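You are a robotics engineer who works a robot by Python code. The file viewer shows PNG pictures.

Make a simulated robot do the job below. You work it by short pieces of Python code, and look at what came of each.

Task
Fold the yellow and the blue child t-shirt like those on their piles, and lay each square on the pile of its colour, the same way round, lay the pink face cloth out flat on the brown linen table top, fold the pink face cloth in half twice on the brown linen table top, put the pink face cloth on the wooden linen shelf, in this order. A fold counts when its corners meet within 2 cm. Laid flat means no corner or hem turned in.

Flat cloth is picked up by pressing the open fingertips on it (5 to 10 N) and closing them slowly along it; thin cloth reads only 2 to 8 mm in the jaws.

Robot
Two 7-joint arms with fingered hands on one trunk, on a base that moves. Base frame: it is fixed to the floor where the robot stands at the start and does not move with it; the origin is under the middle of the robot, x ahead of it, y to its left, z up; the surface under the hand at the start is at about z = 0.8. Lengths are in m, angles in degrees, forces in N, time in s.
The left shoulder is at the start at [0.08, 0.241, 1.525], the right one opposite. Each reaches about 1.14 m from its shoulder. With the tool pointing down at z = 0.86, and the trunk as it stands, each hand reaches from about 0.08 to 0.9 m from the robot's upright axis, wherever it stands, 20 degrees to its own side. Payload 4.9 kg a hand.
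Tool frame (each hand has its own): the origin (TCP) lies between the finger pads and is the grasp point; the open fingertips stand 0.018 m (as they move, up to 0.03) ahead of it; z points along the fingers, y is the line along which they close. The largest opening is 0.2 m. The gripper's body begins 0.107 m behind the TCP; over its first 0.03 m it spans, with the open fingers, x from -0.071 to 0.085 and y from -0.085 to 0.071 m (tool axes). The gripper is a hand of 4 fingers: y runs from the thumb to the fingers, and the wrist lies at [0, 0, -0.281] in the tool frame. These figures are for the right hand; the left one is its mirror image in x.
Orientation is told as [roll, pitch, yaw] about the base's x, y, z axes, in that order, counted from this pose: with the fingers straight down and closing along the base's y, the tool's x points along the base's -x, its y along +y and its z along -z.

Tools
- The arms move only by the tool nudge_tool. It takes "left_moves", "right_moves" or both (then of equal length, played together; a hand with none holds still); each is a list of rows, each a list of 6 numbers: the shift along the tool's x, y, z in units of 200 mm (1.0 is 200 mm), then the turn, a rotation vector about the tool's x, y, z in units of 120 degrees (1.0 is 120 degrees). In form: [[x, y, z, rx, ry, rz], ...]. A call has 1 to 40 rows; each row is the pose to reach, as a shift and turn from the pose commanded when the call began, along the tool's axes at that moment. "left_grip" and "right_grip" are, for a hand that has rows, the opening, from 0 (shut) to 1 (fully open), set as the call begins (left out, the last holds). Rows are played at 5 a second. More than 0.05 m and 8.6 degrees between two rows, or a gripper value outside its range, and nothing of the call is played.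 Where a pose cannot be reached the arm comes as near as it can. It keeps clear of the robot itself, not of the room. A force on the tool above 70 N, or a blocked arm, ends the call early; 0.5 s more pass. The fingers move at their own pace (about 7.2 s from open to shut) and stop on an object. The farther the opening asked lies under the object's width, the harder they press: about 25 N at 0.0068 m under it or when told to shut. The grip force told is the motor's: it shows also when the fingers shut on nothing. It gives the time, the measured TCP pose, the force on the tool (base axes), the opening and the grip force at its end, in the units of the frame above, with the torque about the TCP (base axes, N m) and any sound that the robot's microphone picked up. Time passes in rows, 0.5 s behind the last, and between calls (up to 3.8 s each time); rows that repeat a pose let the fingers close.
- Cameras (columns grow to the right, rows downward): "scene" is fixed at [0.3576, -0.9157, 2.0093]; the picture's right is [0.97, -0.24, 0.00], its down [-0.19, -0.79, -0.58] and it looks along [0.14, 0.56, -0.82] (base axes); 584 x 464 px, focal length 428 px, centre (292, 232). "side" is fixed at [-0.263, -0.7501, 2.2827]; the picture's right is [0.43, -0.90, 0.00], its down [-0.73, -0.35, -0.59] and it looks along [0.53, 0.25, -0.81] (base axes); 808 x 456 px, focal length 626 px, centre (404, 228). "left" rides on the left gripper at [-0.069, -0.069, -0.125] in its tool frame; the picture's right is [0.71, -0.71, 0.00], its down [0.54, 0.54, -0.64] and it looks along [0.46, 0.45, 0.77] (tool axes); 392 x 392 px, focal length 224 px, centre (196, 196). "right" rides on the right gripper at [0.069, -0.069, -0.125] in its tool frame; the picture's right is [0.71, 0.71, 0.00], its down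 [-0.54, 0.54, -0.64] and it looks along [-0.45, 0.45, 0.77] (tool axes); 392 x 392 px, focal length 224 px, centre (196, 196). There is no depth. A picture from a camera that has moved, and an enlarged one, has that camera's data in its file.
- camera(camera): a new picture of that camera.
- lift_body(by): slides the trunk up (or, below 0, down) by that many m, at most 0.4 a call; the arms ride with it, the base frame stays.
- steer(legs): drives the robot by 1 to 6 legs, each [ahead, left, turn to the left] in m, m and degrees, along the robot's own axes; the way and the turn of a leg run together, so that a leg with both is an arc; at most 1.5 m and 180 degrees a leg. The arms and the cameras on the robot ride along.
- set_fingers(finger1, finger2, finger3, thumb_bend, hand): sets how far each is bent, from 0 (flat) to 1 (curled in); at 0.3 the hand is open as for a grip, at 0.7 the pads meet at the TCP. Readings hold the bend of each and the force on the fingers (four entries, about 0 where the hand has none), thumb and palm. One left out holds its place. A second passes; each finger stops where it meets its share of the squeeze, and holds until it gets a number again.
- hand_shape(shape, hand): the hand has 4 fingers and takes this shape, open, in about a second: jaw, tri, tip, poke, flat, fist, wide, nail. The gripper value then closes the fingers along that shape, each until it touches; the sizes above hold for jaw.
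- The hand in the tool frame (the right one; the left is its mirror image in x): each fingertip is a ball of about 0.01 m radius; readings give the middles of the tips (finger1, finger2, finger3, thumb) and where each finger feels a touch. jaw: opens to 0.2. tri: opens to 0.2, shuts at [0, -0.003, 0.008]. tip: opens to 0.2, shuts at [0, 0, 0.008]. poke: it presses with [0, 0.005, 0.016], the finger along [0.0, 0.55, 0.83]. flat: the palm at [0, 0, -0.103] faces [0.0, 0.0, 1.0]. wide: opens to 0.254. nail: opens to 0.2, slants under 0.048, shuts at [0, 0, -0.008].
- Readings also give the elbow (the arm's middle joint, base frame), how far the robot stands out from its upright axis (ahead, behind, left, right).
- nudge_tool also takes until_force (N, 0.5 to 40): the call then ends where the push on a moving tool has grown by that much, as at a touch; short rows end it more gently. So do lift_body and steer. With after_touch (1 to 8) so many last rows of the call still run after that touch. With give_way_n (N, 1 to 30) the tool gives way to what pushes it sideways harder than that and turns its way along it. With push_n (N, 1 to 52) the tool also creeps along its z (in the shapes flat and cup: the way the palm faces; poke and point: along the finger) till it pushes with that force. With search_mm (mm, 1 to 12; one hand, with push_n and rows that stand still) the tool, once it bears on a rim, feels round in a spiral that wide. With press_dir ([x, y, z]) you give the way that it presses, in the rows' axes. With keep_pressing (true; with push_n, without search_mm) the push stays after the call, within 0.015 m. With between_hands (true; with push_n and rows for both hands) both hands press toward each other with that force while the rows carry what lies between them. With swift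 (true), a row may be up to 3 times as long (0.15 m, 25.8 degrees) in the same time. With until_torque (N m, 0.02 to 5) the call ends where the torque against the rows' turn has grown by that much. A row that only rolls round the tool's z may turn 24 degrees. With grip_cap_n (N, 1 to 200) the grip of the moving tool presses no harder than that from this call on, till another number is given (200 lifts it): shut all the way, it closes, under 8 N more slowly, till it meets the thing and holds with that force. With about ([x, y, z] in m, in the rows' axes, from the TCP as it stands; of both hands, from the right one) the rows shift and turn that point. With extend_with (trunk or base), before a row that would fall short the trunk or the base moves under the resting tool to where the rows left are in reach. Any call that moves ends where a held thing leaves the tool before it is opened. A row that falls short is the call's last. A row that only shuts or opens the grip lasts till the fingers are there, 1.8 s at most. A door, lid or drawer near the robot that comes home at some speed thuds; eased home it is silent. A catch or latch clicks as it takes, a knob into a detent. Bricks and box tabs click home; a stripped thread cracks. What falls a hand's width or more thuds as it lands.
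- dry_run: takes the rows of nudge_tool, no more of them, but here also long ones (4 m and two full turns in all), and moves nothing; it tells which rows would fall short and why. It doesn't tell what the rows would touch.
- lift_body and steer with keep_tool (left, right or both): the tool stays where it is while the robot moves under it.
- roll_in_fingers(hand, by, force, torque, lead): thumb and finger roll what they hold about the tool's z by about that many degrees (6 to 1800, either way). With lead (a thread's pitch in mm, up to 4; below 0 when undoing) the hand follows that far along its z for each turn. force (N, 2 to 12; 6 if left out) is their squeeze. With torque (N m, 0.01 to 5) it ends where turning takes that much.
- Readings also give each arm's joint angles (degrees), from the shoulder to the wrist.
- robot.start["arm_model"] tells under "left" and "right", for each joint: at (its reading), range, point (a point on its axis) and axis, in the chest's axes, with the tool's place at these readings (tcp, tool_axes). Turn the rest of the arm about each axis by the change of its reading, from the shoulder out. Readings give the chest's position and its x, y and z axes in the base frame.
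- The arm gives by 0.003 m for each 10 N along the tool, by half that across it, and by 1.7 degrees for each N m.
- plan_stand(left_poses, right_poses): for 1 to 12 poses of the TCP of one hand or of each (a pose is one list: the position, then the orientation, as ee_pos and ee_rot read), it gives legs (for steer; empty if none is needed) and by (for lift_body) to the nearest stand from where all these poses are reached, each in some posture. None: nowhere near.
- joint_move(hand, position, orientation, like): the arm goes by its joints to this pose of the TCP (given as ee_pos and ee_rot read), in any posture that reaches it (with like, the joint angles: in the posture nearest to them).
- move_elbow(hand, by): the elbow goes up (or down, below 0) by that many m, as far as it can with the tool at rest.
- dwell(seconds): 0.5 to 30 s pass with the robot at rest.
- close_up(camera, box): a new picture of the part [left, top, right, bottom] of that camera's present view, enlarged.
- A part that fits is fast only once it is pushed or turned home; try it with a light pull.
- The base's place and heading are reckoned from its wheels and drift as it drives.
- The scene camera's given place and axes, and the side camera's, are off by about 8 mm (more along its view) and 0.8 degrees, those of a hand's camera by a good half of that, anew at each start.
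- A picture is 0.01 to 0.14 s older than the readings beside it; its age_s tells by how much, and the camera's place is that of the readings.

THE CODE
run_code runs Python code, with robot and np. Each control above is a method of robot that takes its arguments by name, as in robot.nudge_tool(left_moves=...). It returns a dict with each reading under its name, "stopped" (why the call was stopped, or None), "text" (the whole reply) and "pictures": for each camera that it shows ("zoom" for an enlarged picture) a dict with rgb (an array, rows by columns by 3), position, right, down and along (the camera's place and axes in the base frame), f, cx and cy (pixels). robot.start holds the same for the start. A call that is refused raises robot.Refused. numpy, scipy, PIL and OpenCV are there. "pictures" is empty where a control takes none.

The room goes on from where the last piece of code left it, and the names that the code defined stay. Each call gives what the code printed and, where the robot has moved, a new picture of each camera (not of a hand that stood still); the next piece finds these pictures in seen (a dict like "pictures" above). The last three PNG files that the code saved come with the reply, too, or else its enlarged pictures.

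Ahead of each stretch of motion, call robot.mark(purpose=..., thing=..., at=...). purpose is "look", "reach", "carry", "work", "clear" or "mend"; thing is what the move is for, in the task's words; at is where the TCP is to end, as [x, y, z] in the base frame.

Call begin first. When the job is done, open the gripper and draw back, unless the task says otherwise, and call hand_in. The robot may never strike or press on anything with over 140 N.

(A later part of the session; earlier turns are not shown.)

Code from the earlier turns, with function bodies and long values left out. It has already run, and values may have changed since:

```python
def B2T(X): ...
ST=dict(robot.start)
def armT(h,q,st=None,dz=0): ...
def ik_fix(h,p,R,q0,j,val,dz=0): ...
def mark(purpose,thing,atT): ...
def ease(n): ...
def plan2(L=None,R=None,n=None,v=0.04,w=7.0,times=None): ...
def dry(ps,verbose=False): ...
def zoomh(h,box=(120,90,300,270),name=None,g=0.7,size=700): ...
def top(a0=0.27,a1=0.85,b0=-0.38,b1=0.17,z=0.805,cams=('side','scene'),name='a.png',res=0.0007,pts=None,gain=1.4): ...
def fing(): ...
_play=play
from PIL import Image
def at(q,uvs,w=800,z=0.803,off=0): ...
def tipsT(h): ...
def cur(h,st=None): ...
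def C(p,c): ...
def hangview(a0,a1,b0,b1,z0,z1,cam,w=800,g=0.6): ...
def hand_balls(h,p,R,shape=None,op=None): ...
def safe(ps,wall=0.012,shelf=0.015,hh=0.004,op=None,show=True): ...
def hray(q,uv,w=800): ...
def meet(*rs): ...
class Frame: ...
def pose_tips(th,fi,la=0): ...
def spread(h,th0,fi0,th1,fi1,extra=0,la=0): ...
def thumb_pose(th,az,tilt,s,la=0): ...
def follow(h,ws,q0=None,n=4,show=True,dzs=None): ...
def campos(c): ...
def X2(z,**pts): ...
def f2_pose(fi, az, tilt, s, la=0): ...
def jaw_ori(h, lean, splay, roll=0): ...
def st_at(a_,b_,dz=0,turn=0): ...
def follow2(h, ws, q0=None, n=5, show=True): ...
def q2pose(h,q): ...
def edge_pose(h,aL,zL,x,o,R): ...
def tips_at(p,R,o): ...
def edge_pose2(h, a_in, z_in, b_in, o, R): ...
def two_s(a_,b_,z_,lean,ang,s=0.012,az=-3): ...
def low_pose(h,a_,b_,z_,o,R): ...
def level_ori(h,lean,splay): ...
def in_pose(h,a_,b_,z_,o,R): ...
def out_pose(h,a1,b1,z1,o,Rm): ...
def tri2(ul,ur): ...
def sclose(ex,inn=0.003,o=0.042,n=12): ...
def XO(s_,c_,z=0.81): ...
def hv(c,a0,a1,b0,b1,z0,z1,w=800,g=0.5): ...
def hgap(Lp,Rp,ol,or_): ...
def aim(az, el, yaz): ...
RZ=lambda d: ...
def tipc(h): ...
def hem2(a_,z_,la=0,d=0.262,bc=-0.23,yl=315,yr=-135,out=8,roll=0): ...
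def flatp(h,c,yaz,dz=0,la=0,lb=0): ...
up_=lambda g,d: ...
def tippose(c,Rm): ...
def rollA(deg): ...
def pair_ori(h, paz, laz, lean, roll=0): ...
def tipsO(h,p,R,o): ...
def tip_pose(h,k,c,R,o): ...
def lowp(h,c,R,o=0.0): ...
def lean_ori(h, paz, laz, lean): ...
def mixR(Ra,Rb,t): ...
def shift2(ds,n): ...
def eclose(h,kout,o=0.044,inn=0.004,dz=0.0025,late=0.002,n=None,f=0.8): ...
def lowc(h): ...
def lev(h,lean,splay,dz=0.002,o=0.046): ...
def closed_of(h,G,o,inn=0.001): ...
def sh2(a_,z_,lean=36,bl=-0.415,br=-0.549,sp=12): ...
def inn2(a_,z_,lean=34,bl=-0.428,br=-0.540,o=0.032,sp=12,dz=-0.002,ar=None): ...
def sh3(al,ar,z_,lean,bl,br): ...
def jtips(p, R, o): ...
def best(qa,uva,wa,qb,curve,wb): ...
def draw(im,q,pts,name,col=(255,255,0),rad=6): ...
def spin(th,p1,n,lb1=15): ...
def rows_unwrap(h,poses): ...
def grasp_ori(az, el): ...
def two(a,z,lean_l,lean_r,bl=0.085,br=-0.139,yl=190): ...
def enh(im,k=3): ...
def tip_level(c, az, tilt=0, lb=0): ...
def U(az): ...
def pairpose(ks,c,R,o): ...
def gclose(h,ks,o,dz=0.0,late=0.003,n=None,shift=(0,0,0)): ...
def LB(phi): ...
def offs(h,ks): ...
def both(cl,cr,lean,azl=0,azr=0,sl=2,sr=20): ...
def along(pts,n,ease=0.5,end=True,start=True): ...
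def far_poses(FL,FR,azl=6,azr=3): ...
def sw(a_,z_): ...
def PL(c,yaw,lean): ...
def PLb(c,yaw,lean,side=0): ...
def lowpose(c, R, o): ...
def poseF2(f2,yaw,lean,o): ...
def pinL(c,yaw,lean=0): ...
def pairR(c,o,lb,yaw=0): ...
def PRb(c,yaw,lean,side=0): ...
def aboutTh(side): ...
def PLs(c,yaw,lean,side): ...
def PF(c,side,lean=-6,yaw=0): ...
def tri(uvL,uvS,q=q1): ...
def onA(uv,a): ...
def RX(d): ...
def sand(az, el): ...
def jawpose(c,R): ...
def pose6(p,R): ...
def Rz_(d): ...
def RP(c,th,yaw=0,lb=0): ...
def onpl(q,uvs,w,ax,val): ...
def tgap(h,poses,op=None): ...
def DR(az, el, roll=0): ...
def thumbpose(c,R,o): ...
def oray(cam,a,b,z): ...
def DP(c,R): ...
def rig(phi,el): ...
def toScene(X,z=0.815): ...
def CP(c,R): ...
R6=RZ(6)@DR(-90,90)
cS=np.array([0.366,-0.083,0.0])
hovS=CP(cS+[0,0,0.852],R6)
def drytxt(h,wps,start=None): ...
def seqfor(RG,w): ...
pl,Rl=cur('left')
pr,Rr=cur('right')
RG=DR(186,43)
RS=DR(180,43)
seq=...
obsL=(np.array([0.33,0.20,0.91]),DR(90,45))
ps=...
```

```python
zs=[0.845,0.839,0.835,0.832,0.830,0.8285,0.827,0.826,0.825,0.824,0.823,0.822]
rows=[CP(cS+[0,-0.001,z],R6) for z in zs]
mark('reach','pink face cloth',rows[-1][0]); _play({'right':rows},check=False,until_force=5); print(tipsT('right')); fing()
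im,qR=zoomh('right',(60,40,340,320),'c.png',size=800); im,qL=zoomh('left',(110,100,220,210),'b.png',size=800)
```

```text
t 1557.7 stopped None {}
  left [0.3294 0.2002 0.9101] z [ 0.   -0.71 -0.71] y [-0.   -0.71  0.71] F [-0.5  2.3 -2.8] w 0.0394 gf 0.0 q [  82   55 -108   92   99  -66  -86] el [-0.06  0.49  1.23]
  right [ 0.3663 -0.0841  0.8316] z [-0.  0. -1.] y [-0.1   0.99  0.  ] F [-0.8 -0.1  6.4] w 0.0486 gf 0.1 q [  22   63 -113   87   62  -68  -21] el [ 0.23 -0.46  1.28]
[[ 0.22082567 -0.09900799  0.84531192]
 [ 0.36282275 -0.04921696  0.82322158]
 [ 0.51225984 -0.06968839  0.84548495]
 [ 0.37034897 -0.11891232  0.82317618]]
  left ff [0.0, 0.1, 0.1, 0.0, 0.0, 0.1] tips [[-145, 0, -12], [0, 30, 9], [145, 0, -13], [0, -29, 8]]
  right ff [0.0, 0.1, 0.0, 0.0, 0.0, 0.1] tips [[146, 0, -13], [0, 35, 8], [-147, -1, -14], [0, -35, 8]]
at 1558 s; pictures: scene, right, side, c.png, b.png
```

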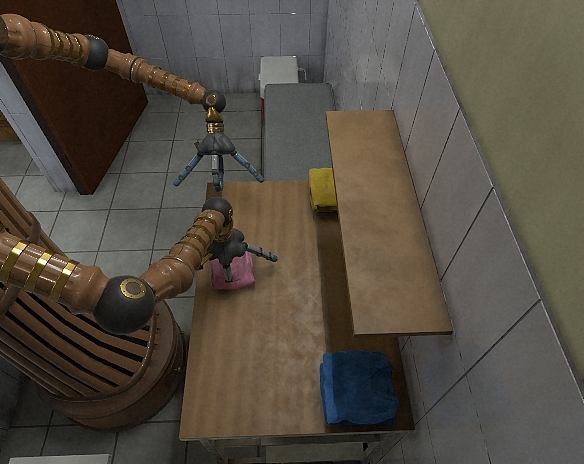

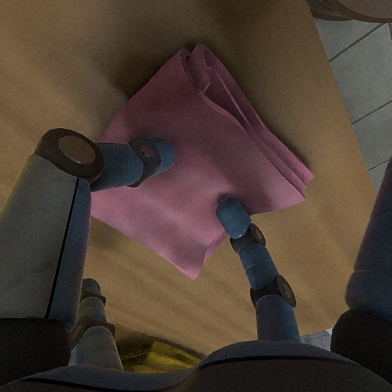

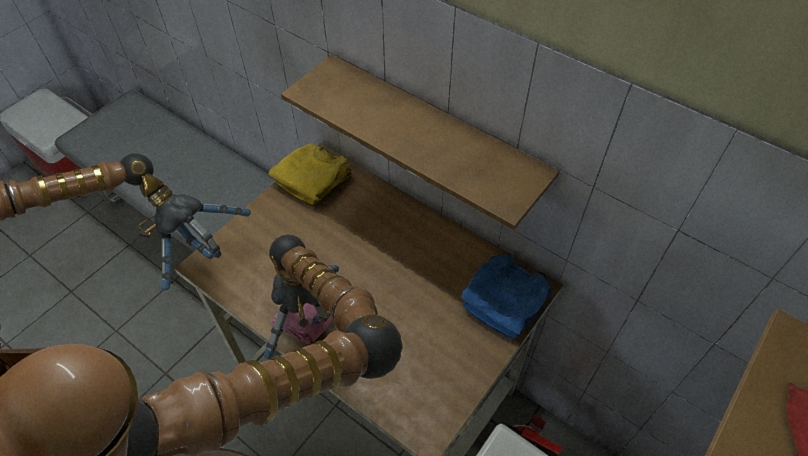

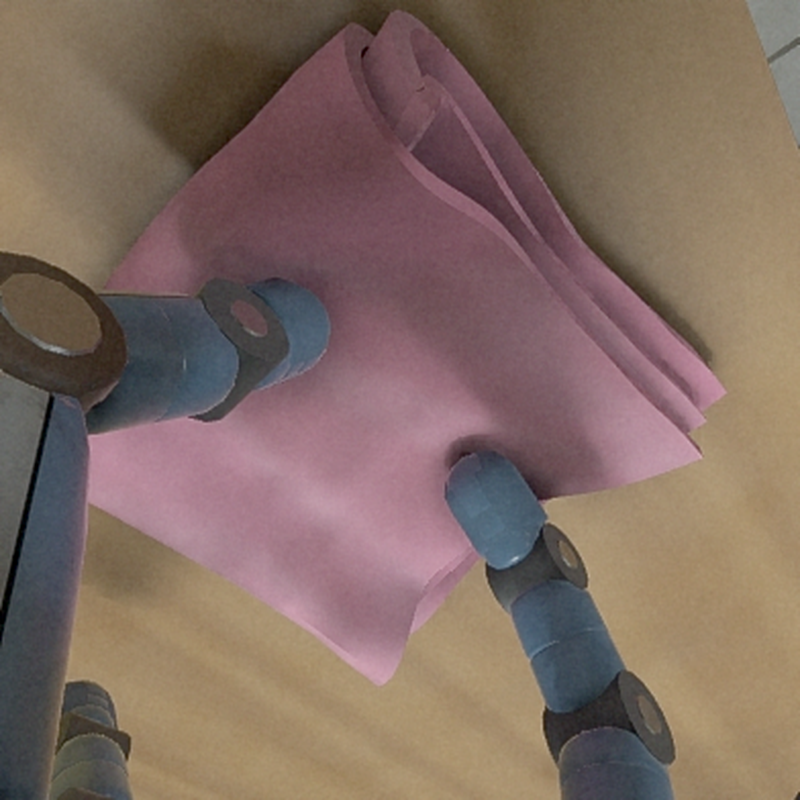

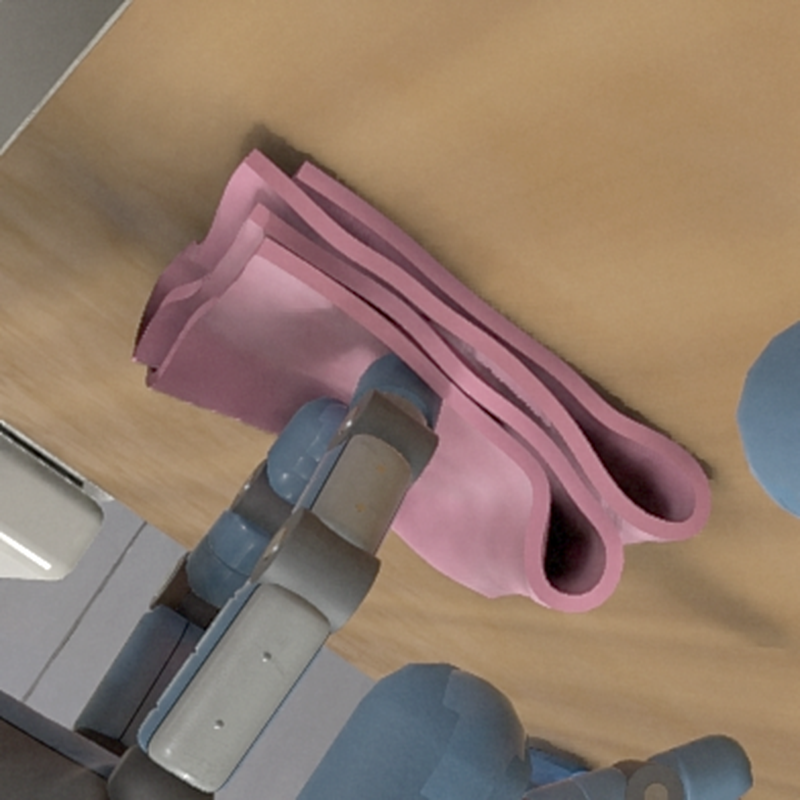

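```python
p,R=cur('right'); pS0=p.copy()
ps={'right':[(p+np.array([-0.03*e,0,0.0005*min(1,3*e)]),R) for e in ease(8)]}
mark('carry','pink face cloth',p+[-0.089,0,0]); _play(ps,check=False)
im,qR=zoomh('right',(60,40,340,320),'c.png',size=800); im,qL=zoomh('left',(95,90,205,200),'b.png',size=800)
qs=top(0.20,0.48,-0.24,0.08,z=0.815,res=0.0004,cams=('scene',))
```

```text
t 1559.7 stopped None {}
  left [0.3295 0.2002 0.9101] z [ 0.   -0.71 -0.71] y [-0.   -0.71  0.71] F [-0.6  2.3 -2.6] w 0.0394 gf 0.0 q [  82   55 -108   92   99  -66  -86] el [-0.06  0.49  1.23]
  right [ 0.3375 -0.0845  0.8323] z [-0.  0. -1.] y [-0.1   0.99  0.  ] F [1.6 0.7 4.6] w 0.0502 gf 0.0 q [  24   63 -115   92   60  -69  -16] el [ 0.23 -0.47  1.28]
at 1560 s; pictures: scene, right, side, c.png, b.png, a.png
```

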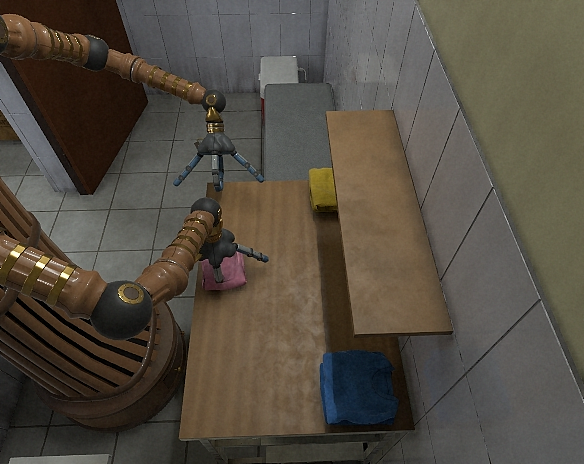

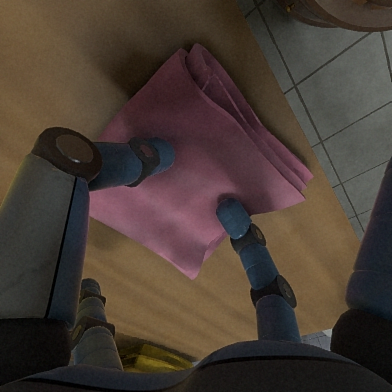

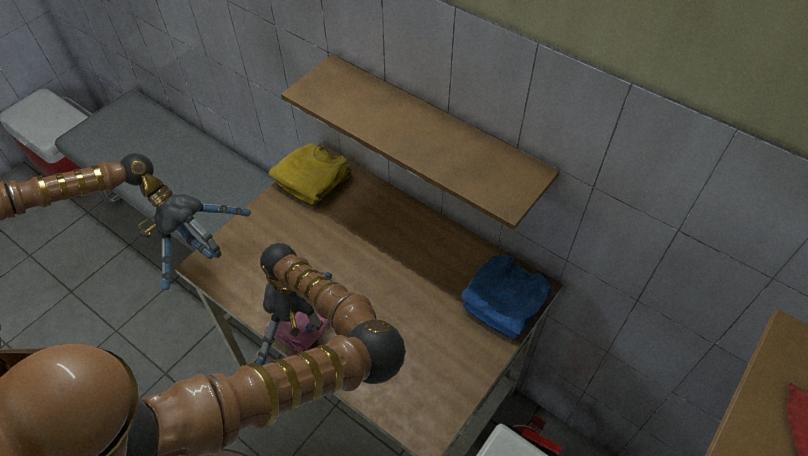

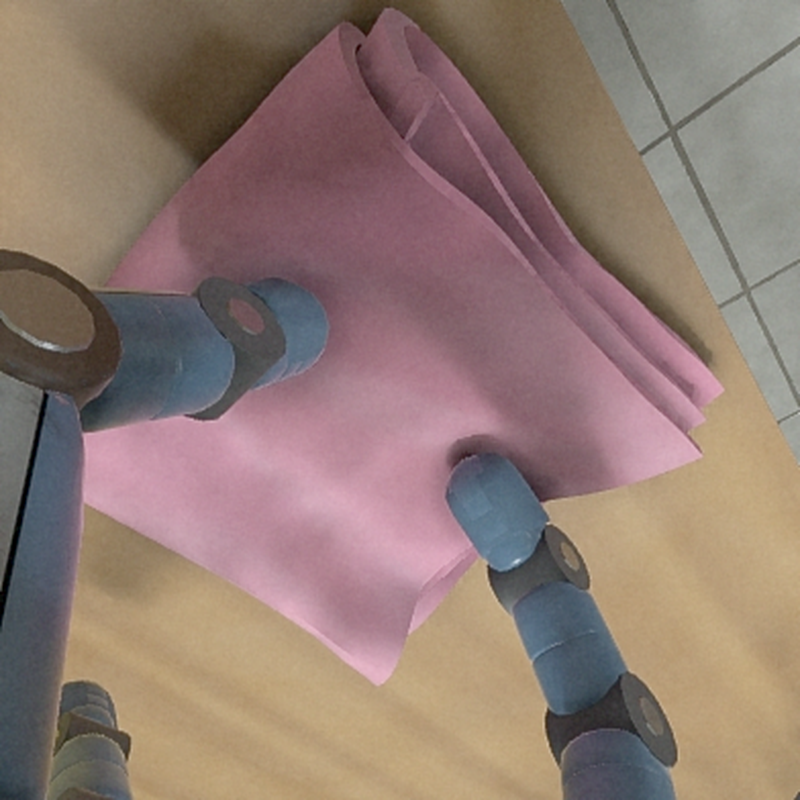

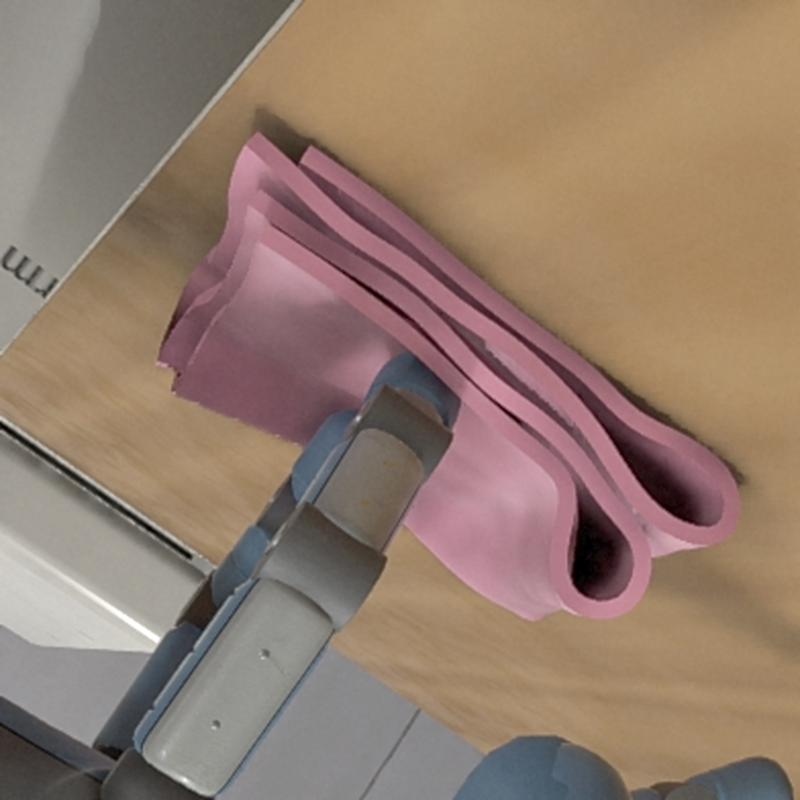

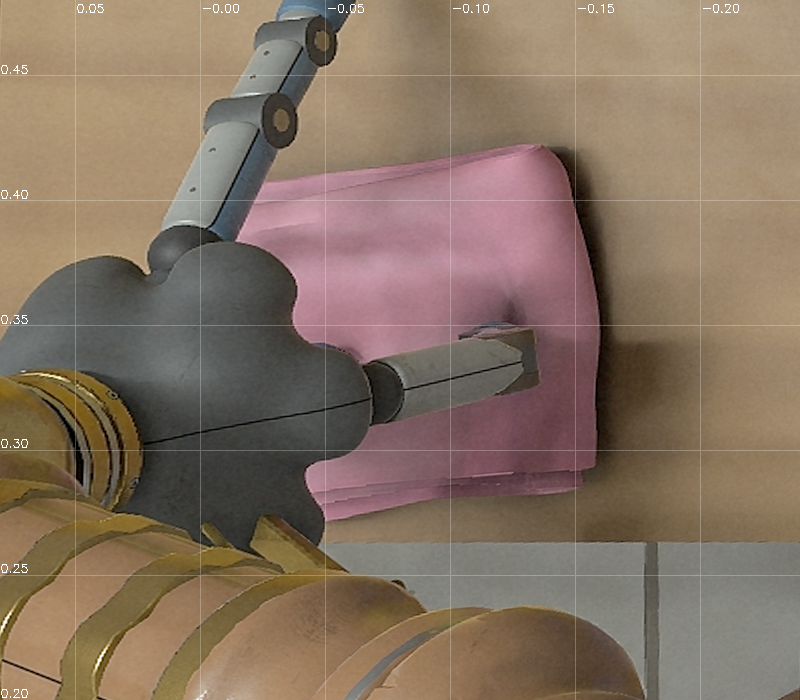

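```python
p,R=cur('right')
ps={'right':[(p+np.array([-0.06*e,0,0]),R) for e in ease(11)]}
_play(ps,check=False); print(tipsT('right'))
im,qR=zoomh('right',(60,40,340,320),'c.png',size=800); im,qL=zoomh('left',(55,65,175,185),'b.png',size=800)
qs=top(0.16,0.44,-0.24,0.08,z=0.815,res=0.0004,cams=('scene',))
```

```text
t 1562.5 stopped None {}
  left [0.3294 0.2002 0.9101] z [ 0.   -0.71 -0.71] y [-0.   -0.71  0.71] F [-0.7  2.  -2.6] w 0.0394 gf 0.1 q [  82   55 -108   92   99  -66  -86] el [-0.06  0.49  1.23]
  right [ 0.2762 -0.0836  0.8315] z [-0.  0. -1.] y [-0.1   0.99  0.  ] F [1.5 0.4 2.9] w 0.0466 gf 0.2 q [  26   62 -118  100   56  -70   -9] el [ 0.22 -0.48  1.27]
[[ 0.14136275 -0.09802737  0.8363363 ]
 [ 0.27280612 -0.05442964  0.82505186]
 [ 0.40938753 -0.06985824  0.83666594]
 [ 0.27964595 -0.11474307  0.82384505]]
at 1563 s; pictures: scene, right, side, c.png, b.png, a.png
```

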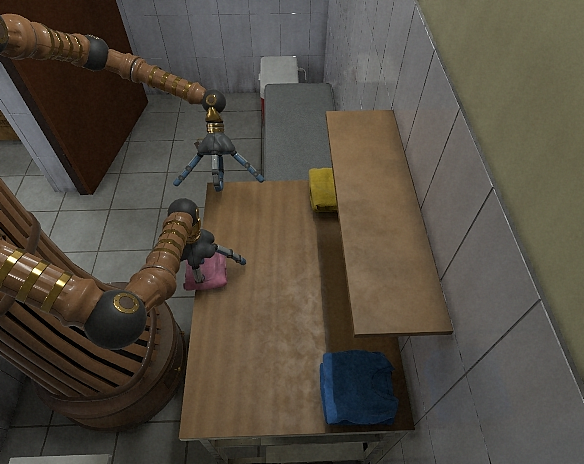

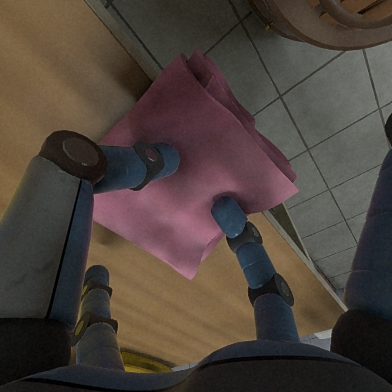

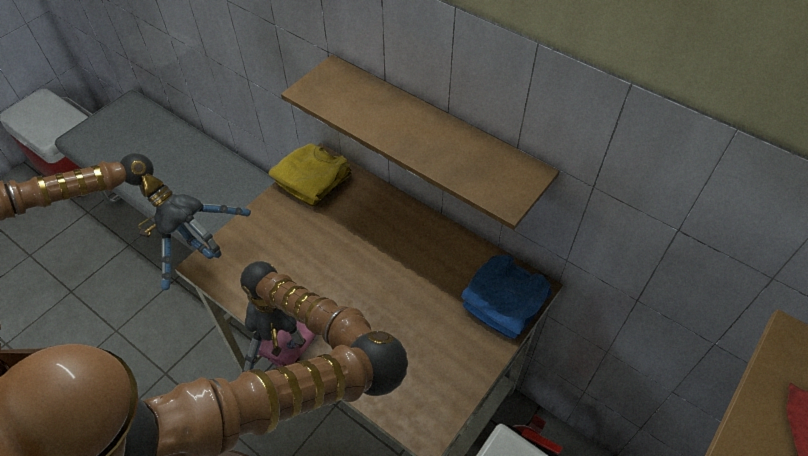

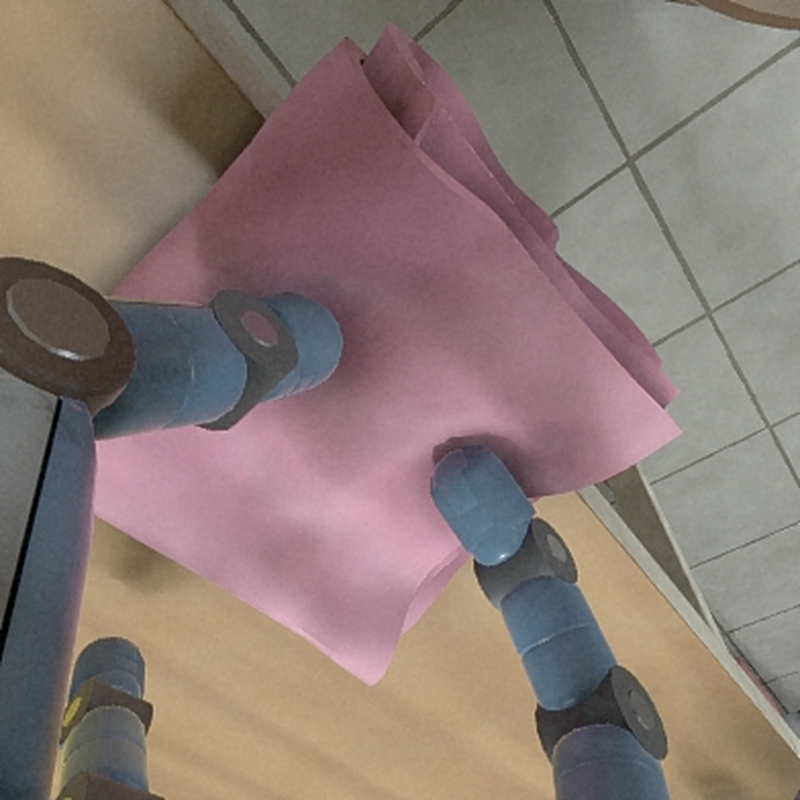

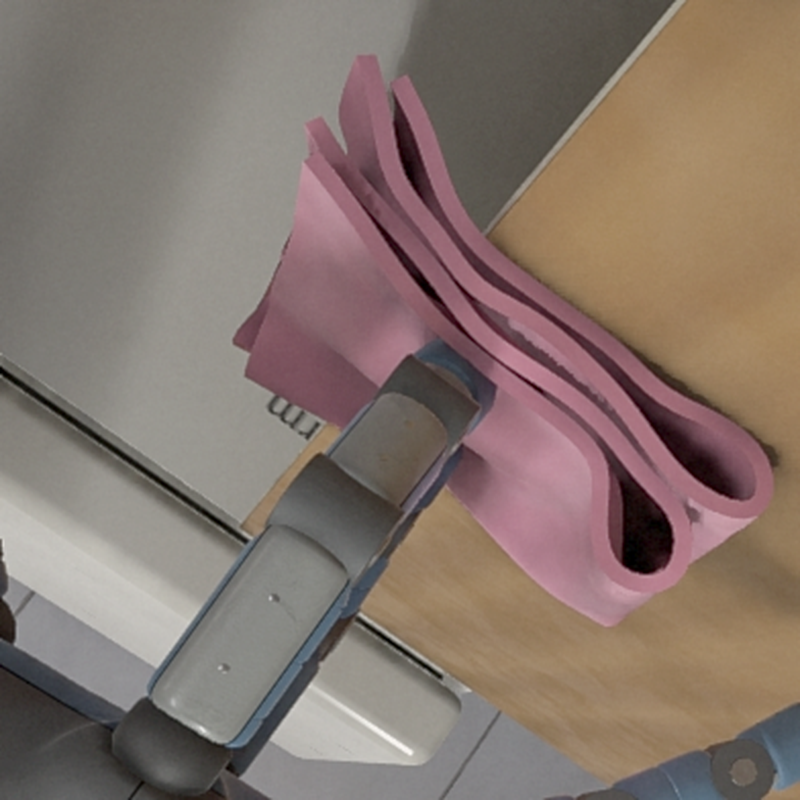

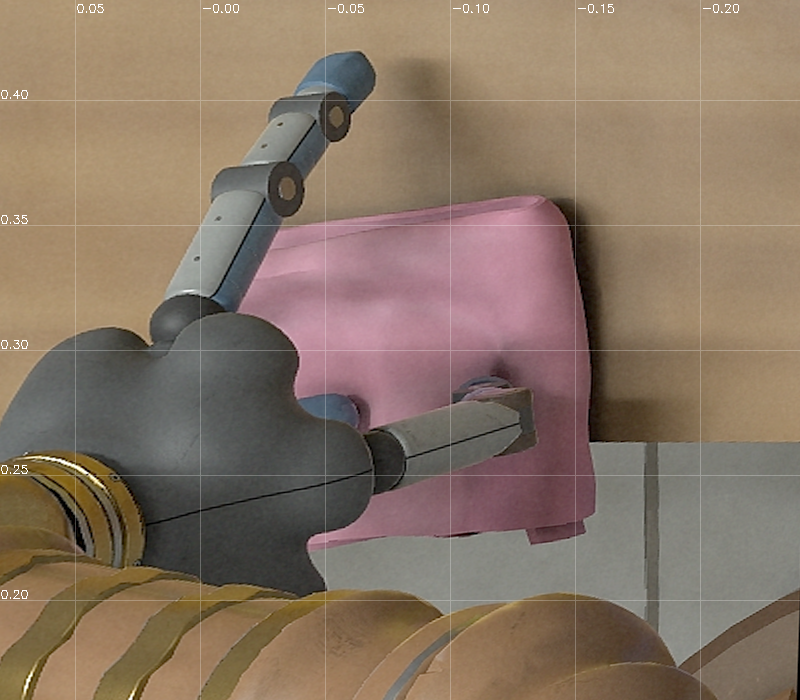

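```python
p,R=cur('right')
RG=DR(185,43); pre=thumbpose((0.185,-0.093,0.775),RG,0.08)
up=[(p+[0,0,z],R) for z in(0.004,0.012,0.024)]
_play({'right':up},check=False,show=False)
p,R=cur('right')
ps=plan2(R=[(np.array([0.255,-0.086,0.885]),mixR(R,RG,0.25)),(np.array([0.20,-0.09,0.865]),mixR(R,RG,0.75)),pre],v=0.035,w=7.5)
safe(ps,op=0.08); print(tgap('right',ps['right'],0.08))
def pgap(poses,op):
    out=[]
    for p_,R_ in poses:
        P,r=hand_balls('right',p_,R_,op=op); lo=np.array([0.205,-0.16,0.77]); hi=np.array([0.36,-0.005,0.84])
        out.append((np.linalg.norm(np.maximum(0,np.maximum(lo-P,P-hi)),axis=1)-r).min())
    return np.round(out,3)
print(pgap(ps['right'],0.08),pgap(ps['right'],0.045)); print(dry(ps))
```

```text
right 16 rows; wall gap 0.444 shelf gap 0.365 zmin 0.762
hand-hand gap 0.153
[0.042 0.048 0.054 0.059 0.06  0.061 0.065 0.071 0.078 0.083 0.081 0.071 0.058 0.046 0.038 0.034]
[ 0.002  0.008  0.014  0.018  0.017  0.013  0.008  0.004  0.011  0.019  0.024  0.024  0.022  0.016  0.006 -0.002] [ 0.003  0.009  0.016  0.021  0.021  0.018  0.014  0.009  0.007  0.01   0.012  0.012  0.01   0.004 -0.006 -0.01 ]
True
at 1564 s; pictures: scene, right, side
```

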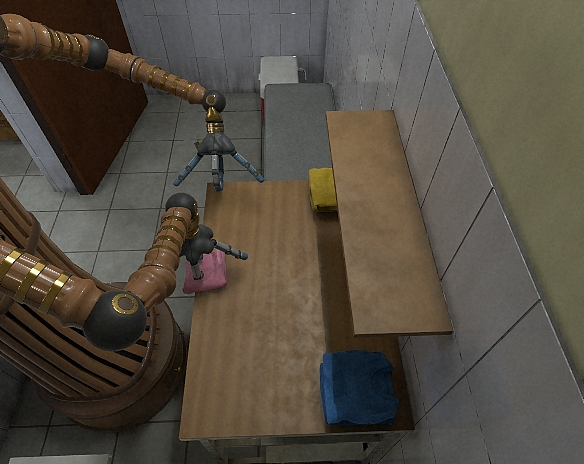

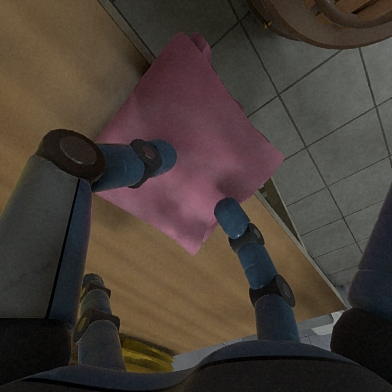

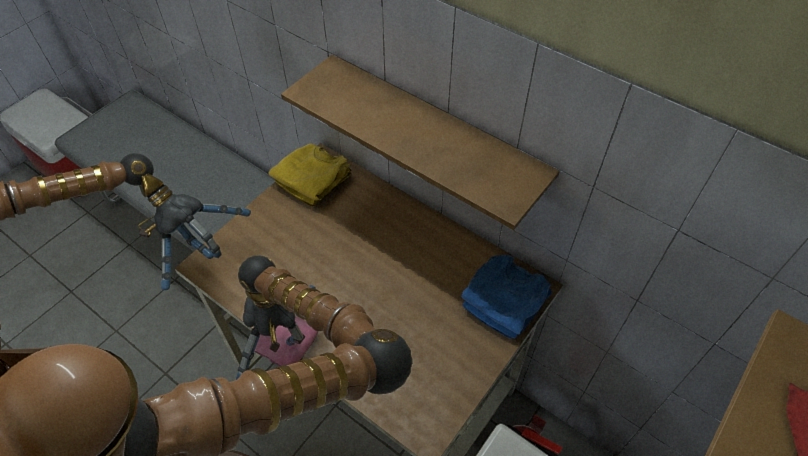

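```python
pre=thumbpose((0.178,-0.093,0.783),RG,0.08)
ps=plan2(R=[(np.array([0.255,-0.086,0.895]),mixR(R,RG,0.25)),(np.array([0.197,-0.09,0.875]),mixR(R,RG,0.75)),pre],v=0.035,w=7.5)
safe(ps,op=0.08); print(pgap(ps['right'],0.08))
mark('reach','pink face cloth',pre[0]); _play(ps,rg_=0.4); print(tipsT('right'))
im,qR=zoomh('right',(60,40,340,320),'c.png',size=800); im,qL=zoomh('left',(45,55,175,185),'b.png',size=800)
qs=top(0.16,0.44,-0.24,0.08,z=0.81,res=0.0004)
```

```text
right 16 rows; wall gap 0.444 shelf gap 0.363 zmin 0.770
hand-hand gap 0.149
[0.004 0.013 0.022 0.028 0.027 0.023 0.018 0.014 0.017 0.023 0.027 0.028 0.026 0.024 0.015 0.006]
t 1567.5 stopped None {}
  left [0.3294 0.1998 0.9102] z [ 0.   -0.71 -0.71] y [-0.   -0.71  0.71] F [-0.4  2.2 -2.8] w 0.0394 gf 0.0 q [  82   55 -108   92   99  -66  -86] el [-0.06  0.49  1.23]
  right [ 0.2062 -0.0903  0.8248] z [ 0.73  0.06 -0.68] y [0.68 0.06 0.73] F [-2.5 -1.9  0.2] w 0.08 gf 0.1 q [  56   36 -147  112  -29  -83   96] el [ 0.   -0.53  1.12]
[[ 0.18438017  0.05433862  0.83367285]
 [ 0.2457267  -0.08716407  0.85632795]
 [ 0.20906579 -0.23651637  0.83373952]
 [ 0.17762597 -0.09295382  0.78237317]]
at 1568 s; pictures: scene, right, side, c.png, b.png, a.png
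```

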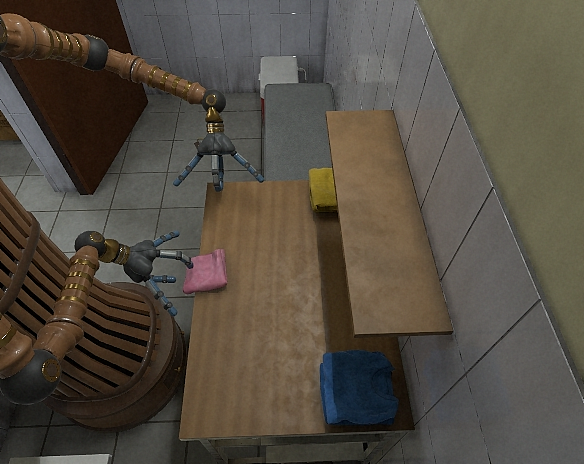

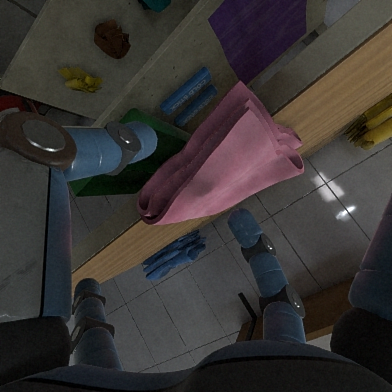

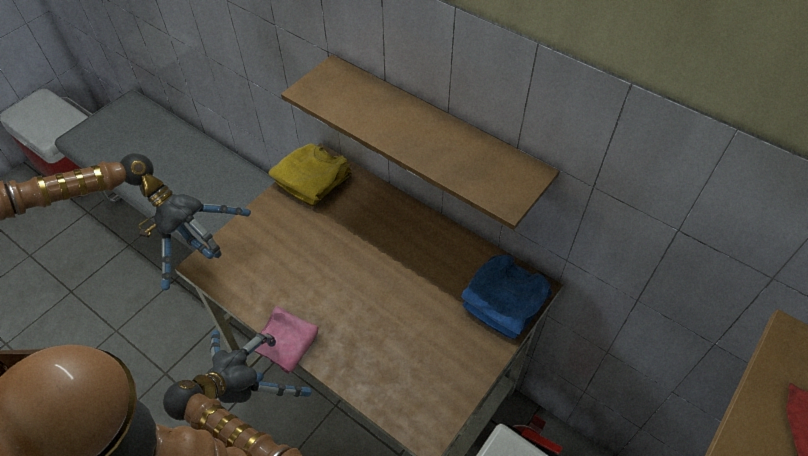

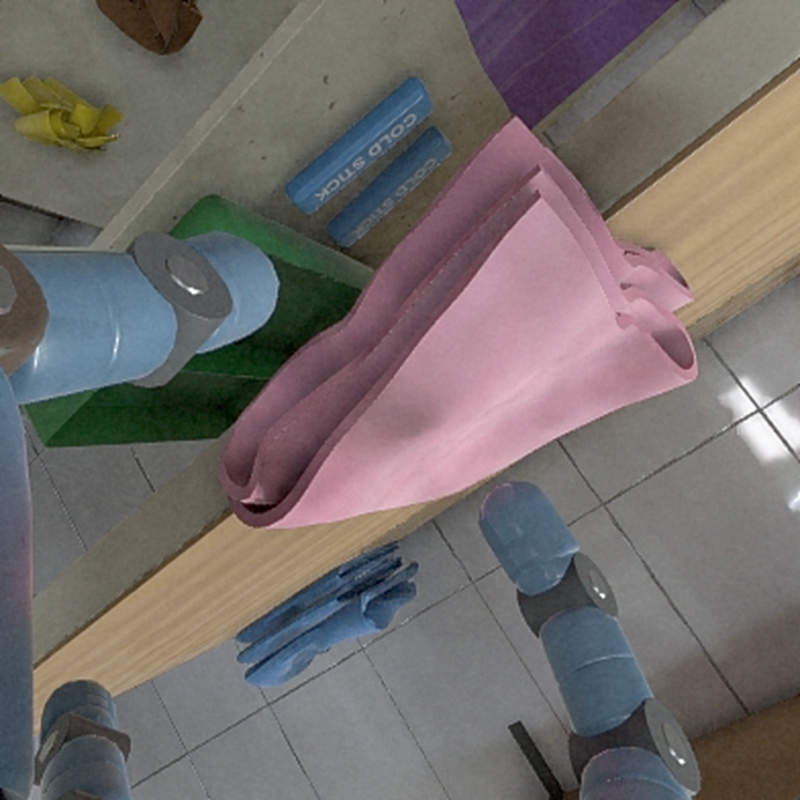

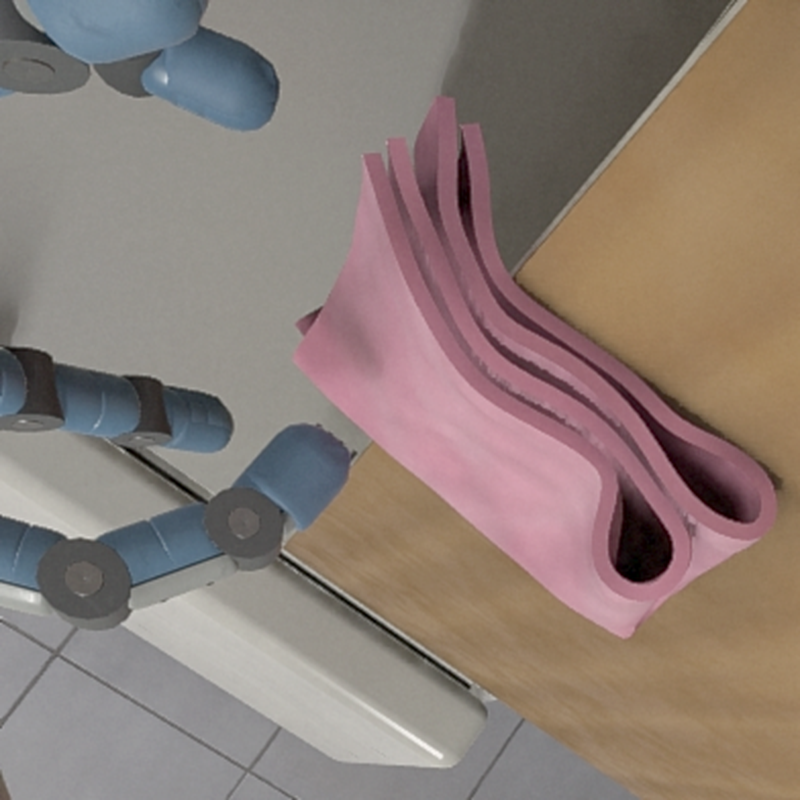

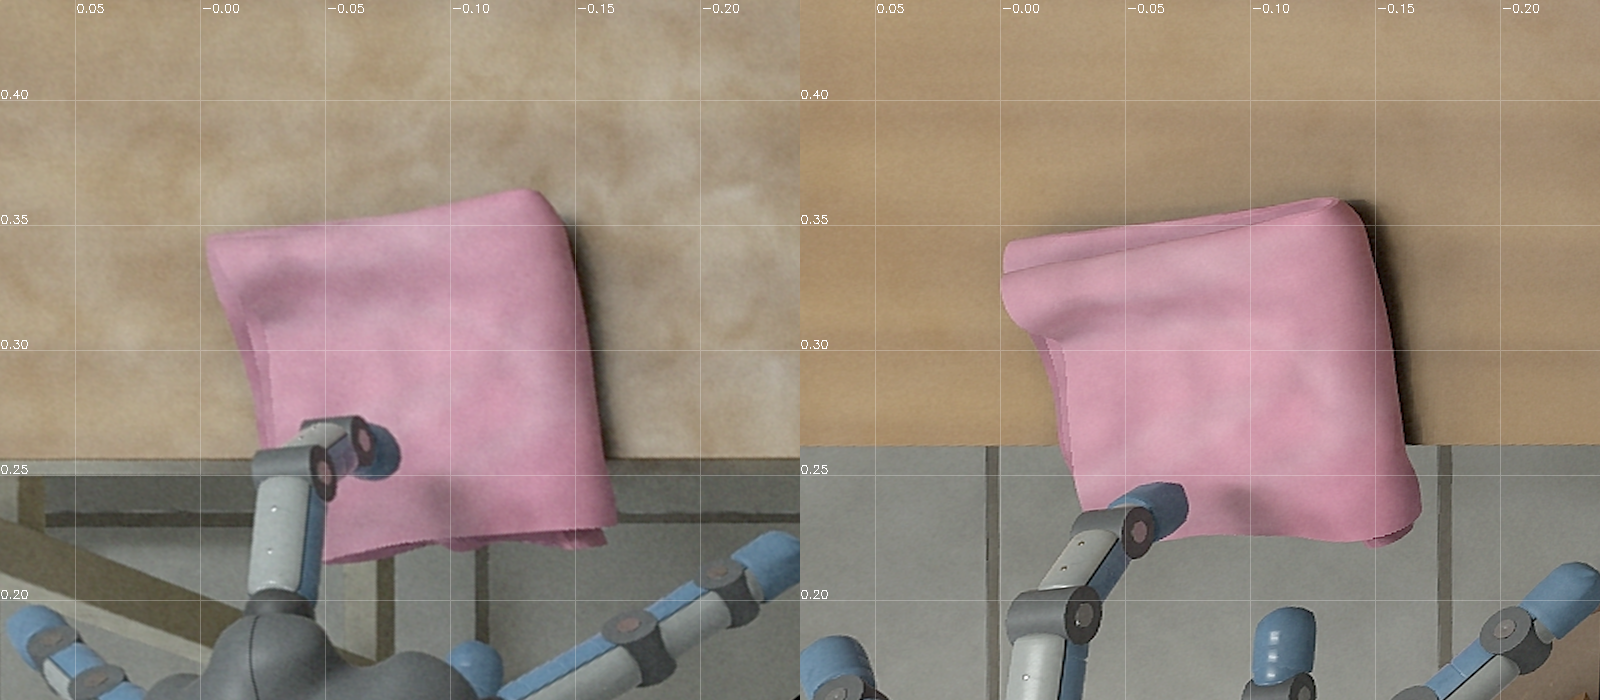

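```python
qa=C(qL,'left'); qb=C(qR,'right'); print(B2T(qb['position']).round(3))
for nm,l_,r_ in(('top',(366,154),(541,192)),('third',(390,139),(538,168)),('second',(441,97),(516,118))):
    print(nm,meet(hray(qa,l_),hray(qb,r_)))
print('bottom',onpl(qa,[(481,124),(463,125)],800,1,-0.022))
print('crease top',meet(hray(qa,(294,357)),hray(qb,(250,527))))
for a_ in(0.222,0.23,0.238):
    print(a_,'second hem',onpl(qb,[(440,185),(385,265),(345,322),(290,365),(240,420)],800,0,a_)[:,1:].tolist())
    print(a_,'top hem',onpl(qb,[(480,260),(430,330),(380,395),(330,455),(290,505)],800,0,a_)[:,1:].tolist())
im,q_=zoomh('right',(130,90,230,190),'c.png',size=800,g=0.55)
imA,qA=hangview(0.20,0.27,-0.17,-0.01,0.76,0.83,'side',w=800,g=0.6); Image.fromarray(imA).save('a.png')
```

```text
[ 0.065 -0.033  0.856]
top (array([ 0.2156, -0.0305,  0.7978]), [0.0004, 0.0004])
third (array([ 0.2178, -0.0279,  0.7918]), [0.0003, 0.0003])
second (array([ 0.2212, -0.0247,  0.7764]), [0.0003, 0.0003])
bottom [[ 0.2315 -0.022   0.7755]
 [ 0.2286 -0.022   0.779 ]]
crease top (array([ 0.2222, -0.1517,  0.8173]), [0.0004, 0.0004])
0.222 second hem [[-0.0482, 0.7758], [-0.0716, 0.7822], [-0.0899, 0.787], [-0.1113, 0.7858], [-0.1354, 0.7885]]
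0.222 top hem [[-0.0508, 0.7983], [-0.0713, 0.8043], [-0.0928, 0.8097], [-0.1153, 0.8144], [-0.1352, 0.819]]
0.23 second hem [[-0.0489, 0.7718], [-0.0736, 0.7785], [-0.0928, 0.7835], [-0.1153, 0.7822], [-0.1406, 0.7851]]
0.23 top hem [[-0.0517, 0.7953], [-0.0733, 0.8017], [-0.0958, 0.8073], [-0.1195, 0.8123], [-0.1404, 0.8171]]
0.238 second hem [[-0.0497, 0.7677], [-0.0755, 0.7747], [-0.0957, 0.78], [-0.1193, 0.7786], [-0.1458, 0.7816]]
0.238 top hem [[-0.0526, 0.7924], [-0.0752, 0.799], [-0.0989, 0.805], [-0.1237, 0.8102], [-0.1456, 0.8152]]
at 1568 s; pictures: c.png, a.png
```

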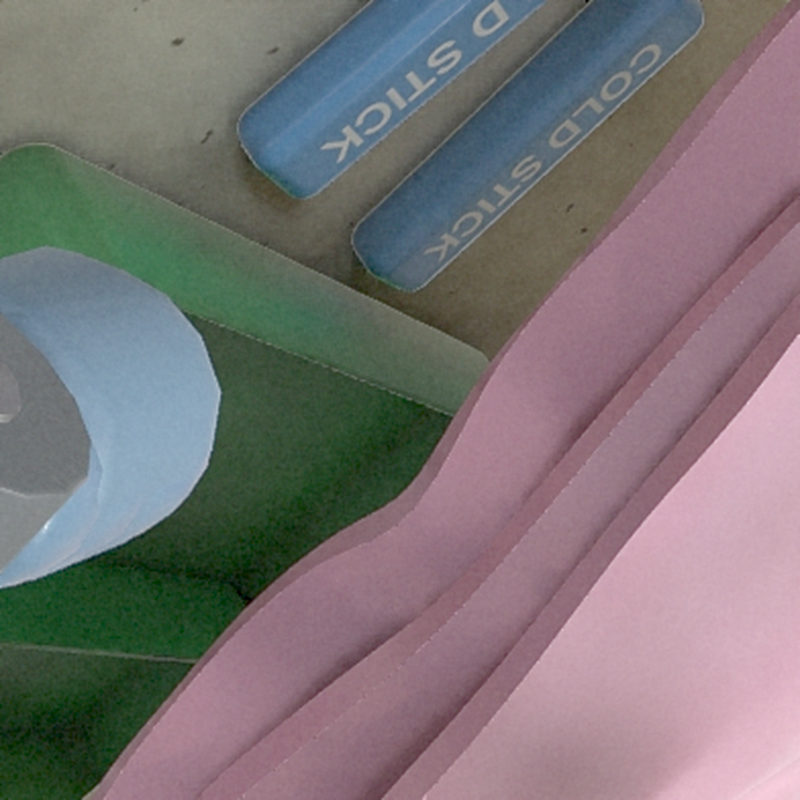

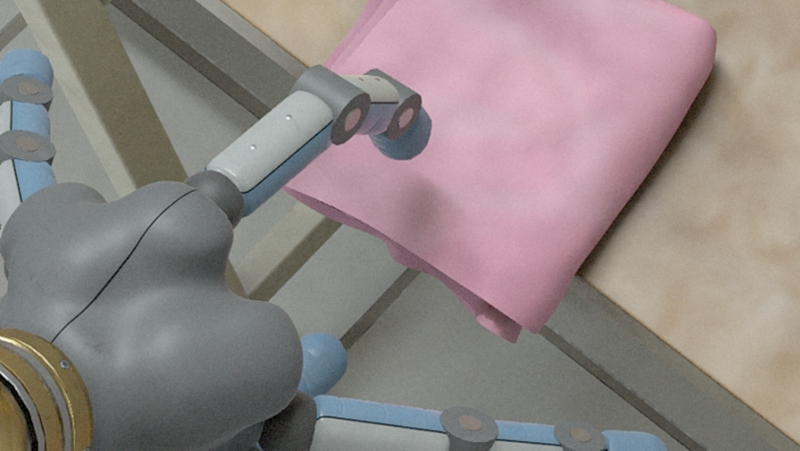

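```python
print('edge L',at(qa,[(513,277),(620,150),(745,0)],800,0.80)); print('edge R',at(qb,[(607,220),(700,140),(799,60),(35,665),(228,512)],800,0.80))
for el in(28,32,36):
    Rg=DR(186,el); o=0.10
    w=[thumbpose((0.205,-0.083,0.760),Rg,o),thumbpose((0.247,-0.079,0.758),Rg,o),thumbpose((0.241,-0.08,0.795),Rg,0.07),thumbpose((0.245,-0.08,0.813),Rg,0.01),CP((0.28,-0.078,0.9),Rg)]
    print(el,tips_at(*w[1],o).round(3)[:3].tolist(),tgap('right',w[:2],o),drytxt('right',w))
```

```text
edge L [[ 0.2577 -0.0239  0.8   ]
 [ 0.2588  0.0631  0.8   ]
 [ 0.2594  0.1273  0.8   ]]
edge R [[ 0.2586 -0.0201  0.8   ]
 [ 0.2536  0.0082  0.8   ]
 [ 0.2526  0.0342  0.8   ]
 [ 0.2514 -0.3114  0.8   ]
 [ 0.2517 -0.1791  0.8   ]]
28 [[0.269, -0.016, 0.811], [0.303, -0.073, 0.864], [0.281, -0.136, 0.811]] [0.021 0.003] (5, 'every row is in reach')
32 [[0.272, -0.016, 0.809], [0.31, -0.072, 0.86], [0.285, -0.135, 0.809]] [0.017 0.003] (4, 'every row is in reach')
36 [[0.276, -0.016, 0.807], [0.317, -0.072, 0.855], [0.288, -0.135, 0.807]] [0.013 0.003] (4, 'every row is in reach')
at 1568 s; pictures: scene, side
```

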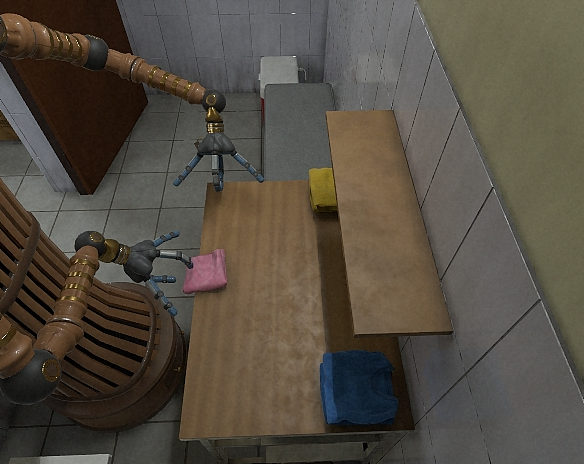

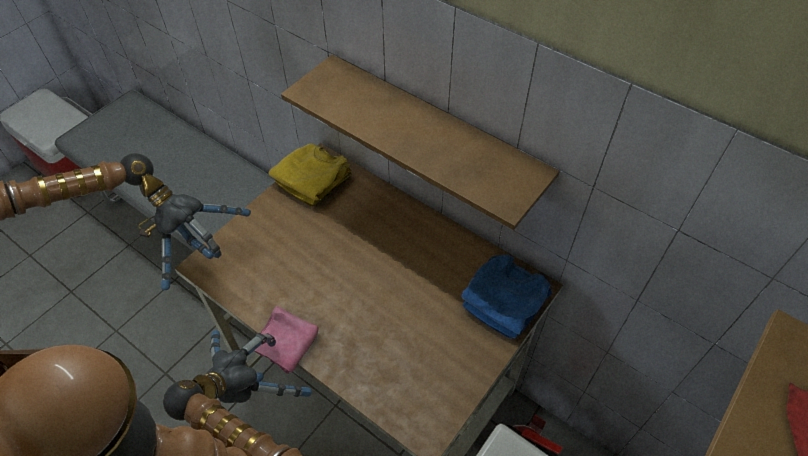

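```python
Rg=DR(186,29); o=0.10
w=[thumbpose((0.195,-0.086,0.764),mixR(RG,Rg,0.7),0.095),thumbpose((0.22,-0.082,0.757),Rg,o),thumbpose((0.2445,-0.08,0.758),Rg,o)]
ps=safe(plan2(R=w,n=12),op=o); print(tgap('right',ps['right'],o))
mark('reach','pink face cloth',w[-1][0]); _play(ps,rg_=0.5); print(tipsT('right')); fing()
im,qR=zoomh('right',(90,60,310,280),'c.png',size=800); im,qL=zoomh('left',(45,45,175,175),'b.png',size=800)
```

```text
right 12 rows; wall gap 0.561 shelf gap 0.470 zmin 0.739
hand-hand gap 0.150
[0.043 0.042 0.04  0.037 0.033 0.028 0.021 0.012 0.007 0.006 0.007 0.005]
t 1570.4 stopped None {}
  left [0.3293 0.2    0.9103] z [ 0.   -0.71 -0.71] y [-0.   -0.71  0.71] F [-0.6  1.4 -2.8] w 0.0394 gf 0.0 q [  82   55 -108   92   99  -66  -86] el [-0.06  0.49  1.23]
  right [ 0.2666 -0.0774  0.8142] z [ 0.87  0.09 -0.49] y [0.49 0.06 0.87] F [-3.5 -1.3 -0.2] w 0.0996 gf 0.0 q [  43   38 -143  101  -38  -82  108] el [ 0.05 -0.5   1.13]
[[ 0.23980339  0.0666071   0.81959388]
 [ 0.30299194 -0.07254165  0.86284066]
 [ 0.27094072 -0.22362016  0.82174316]
 [ 0.24424473 -0.08078088  0.75783014]]
  left ff [0.0, 0.0, 0.0, 0.1, 0.0, 0.1] tips [[-145, 0, -12], [0, 30, 9], [145, 0, -13], [0, -29, 8]]
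  right ff [0.0, 0.0, 0.0, 0.0, 0.0, 0.0] tips [[146, 0, -13], [1, 60, 8], [-146, 0, -13], [-1, -60, 8]]
at 1570 s; pictures: scene, right, side, c.png, b.png
```

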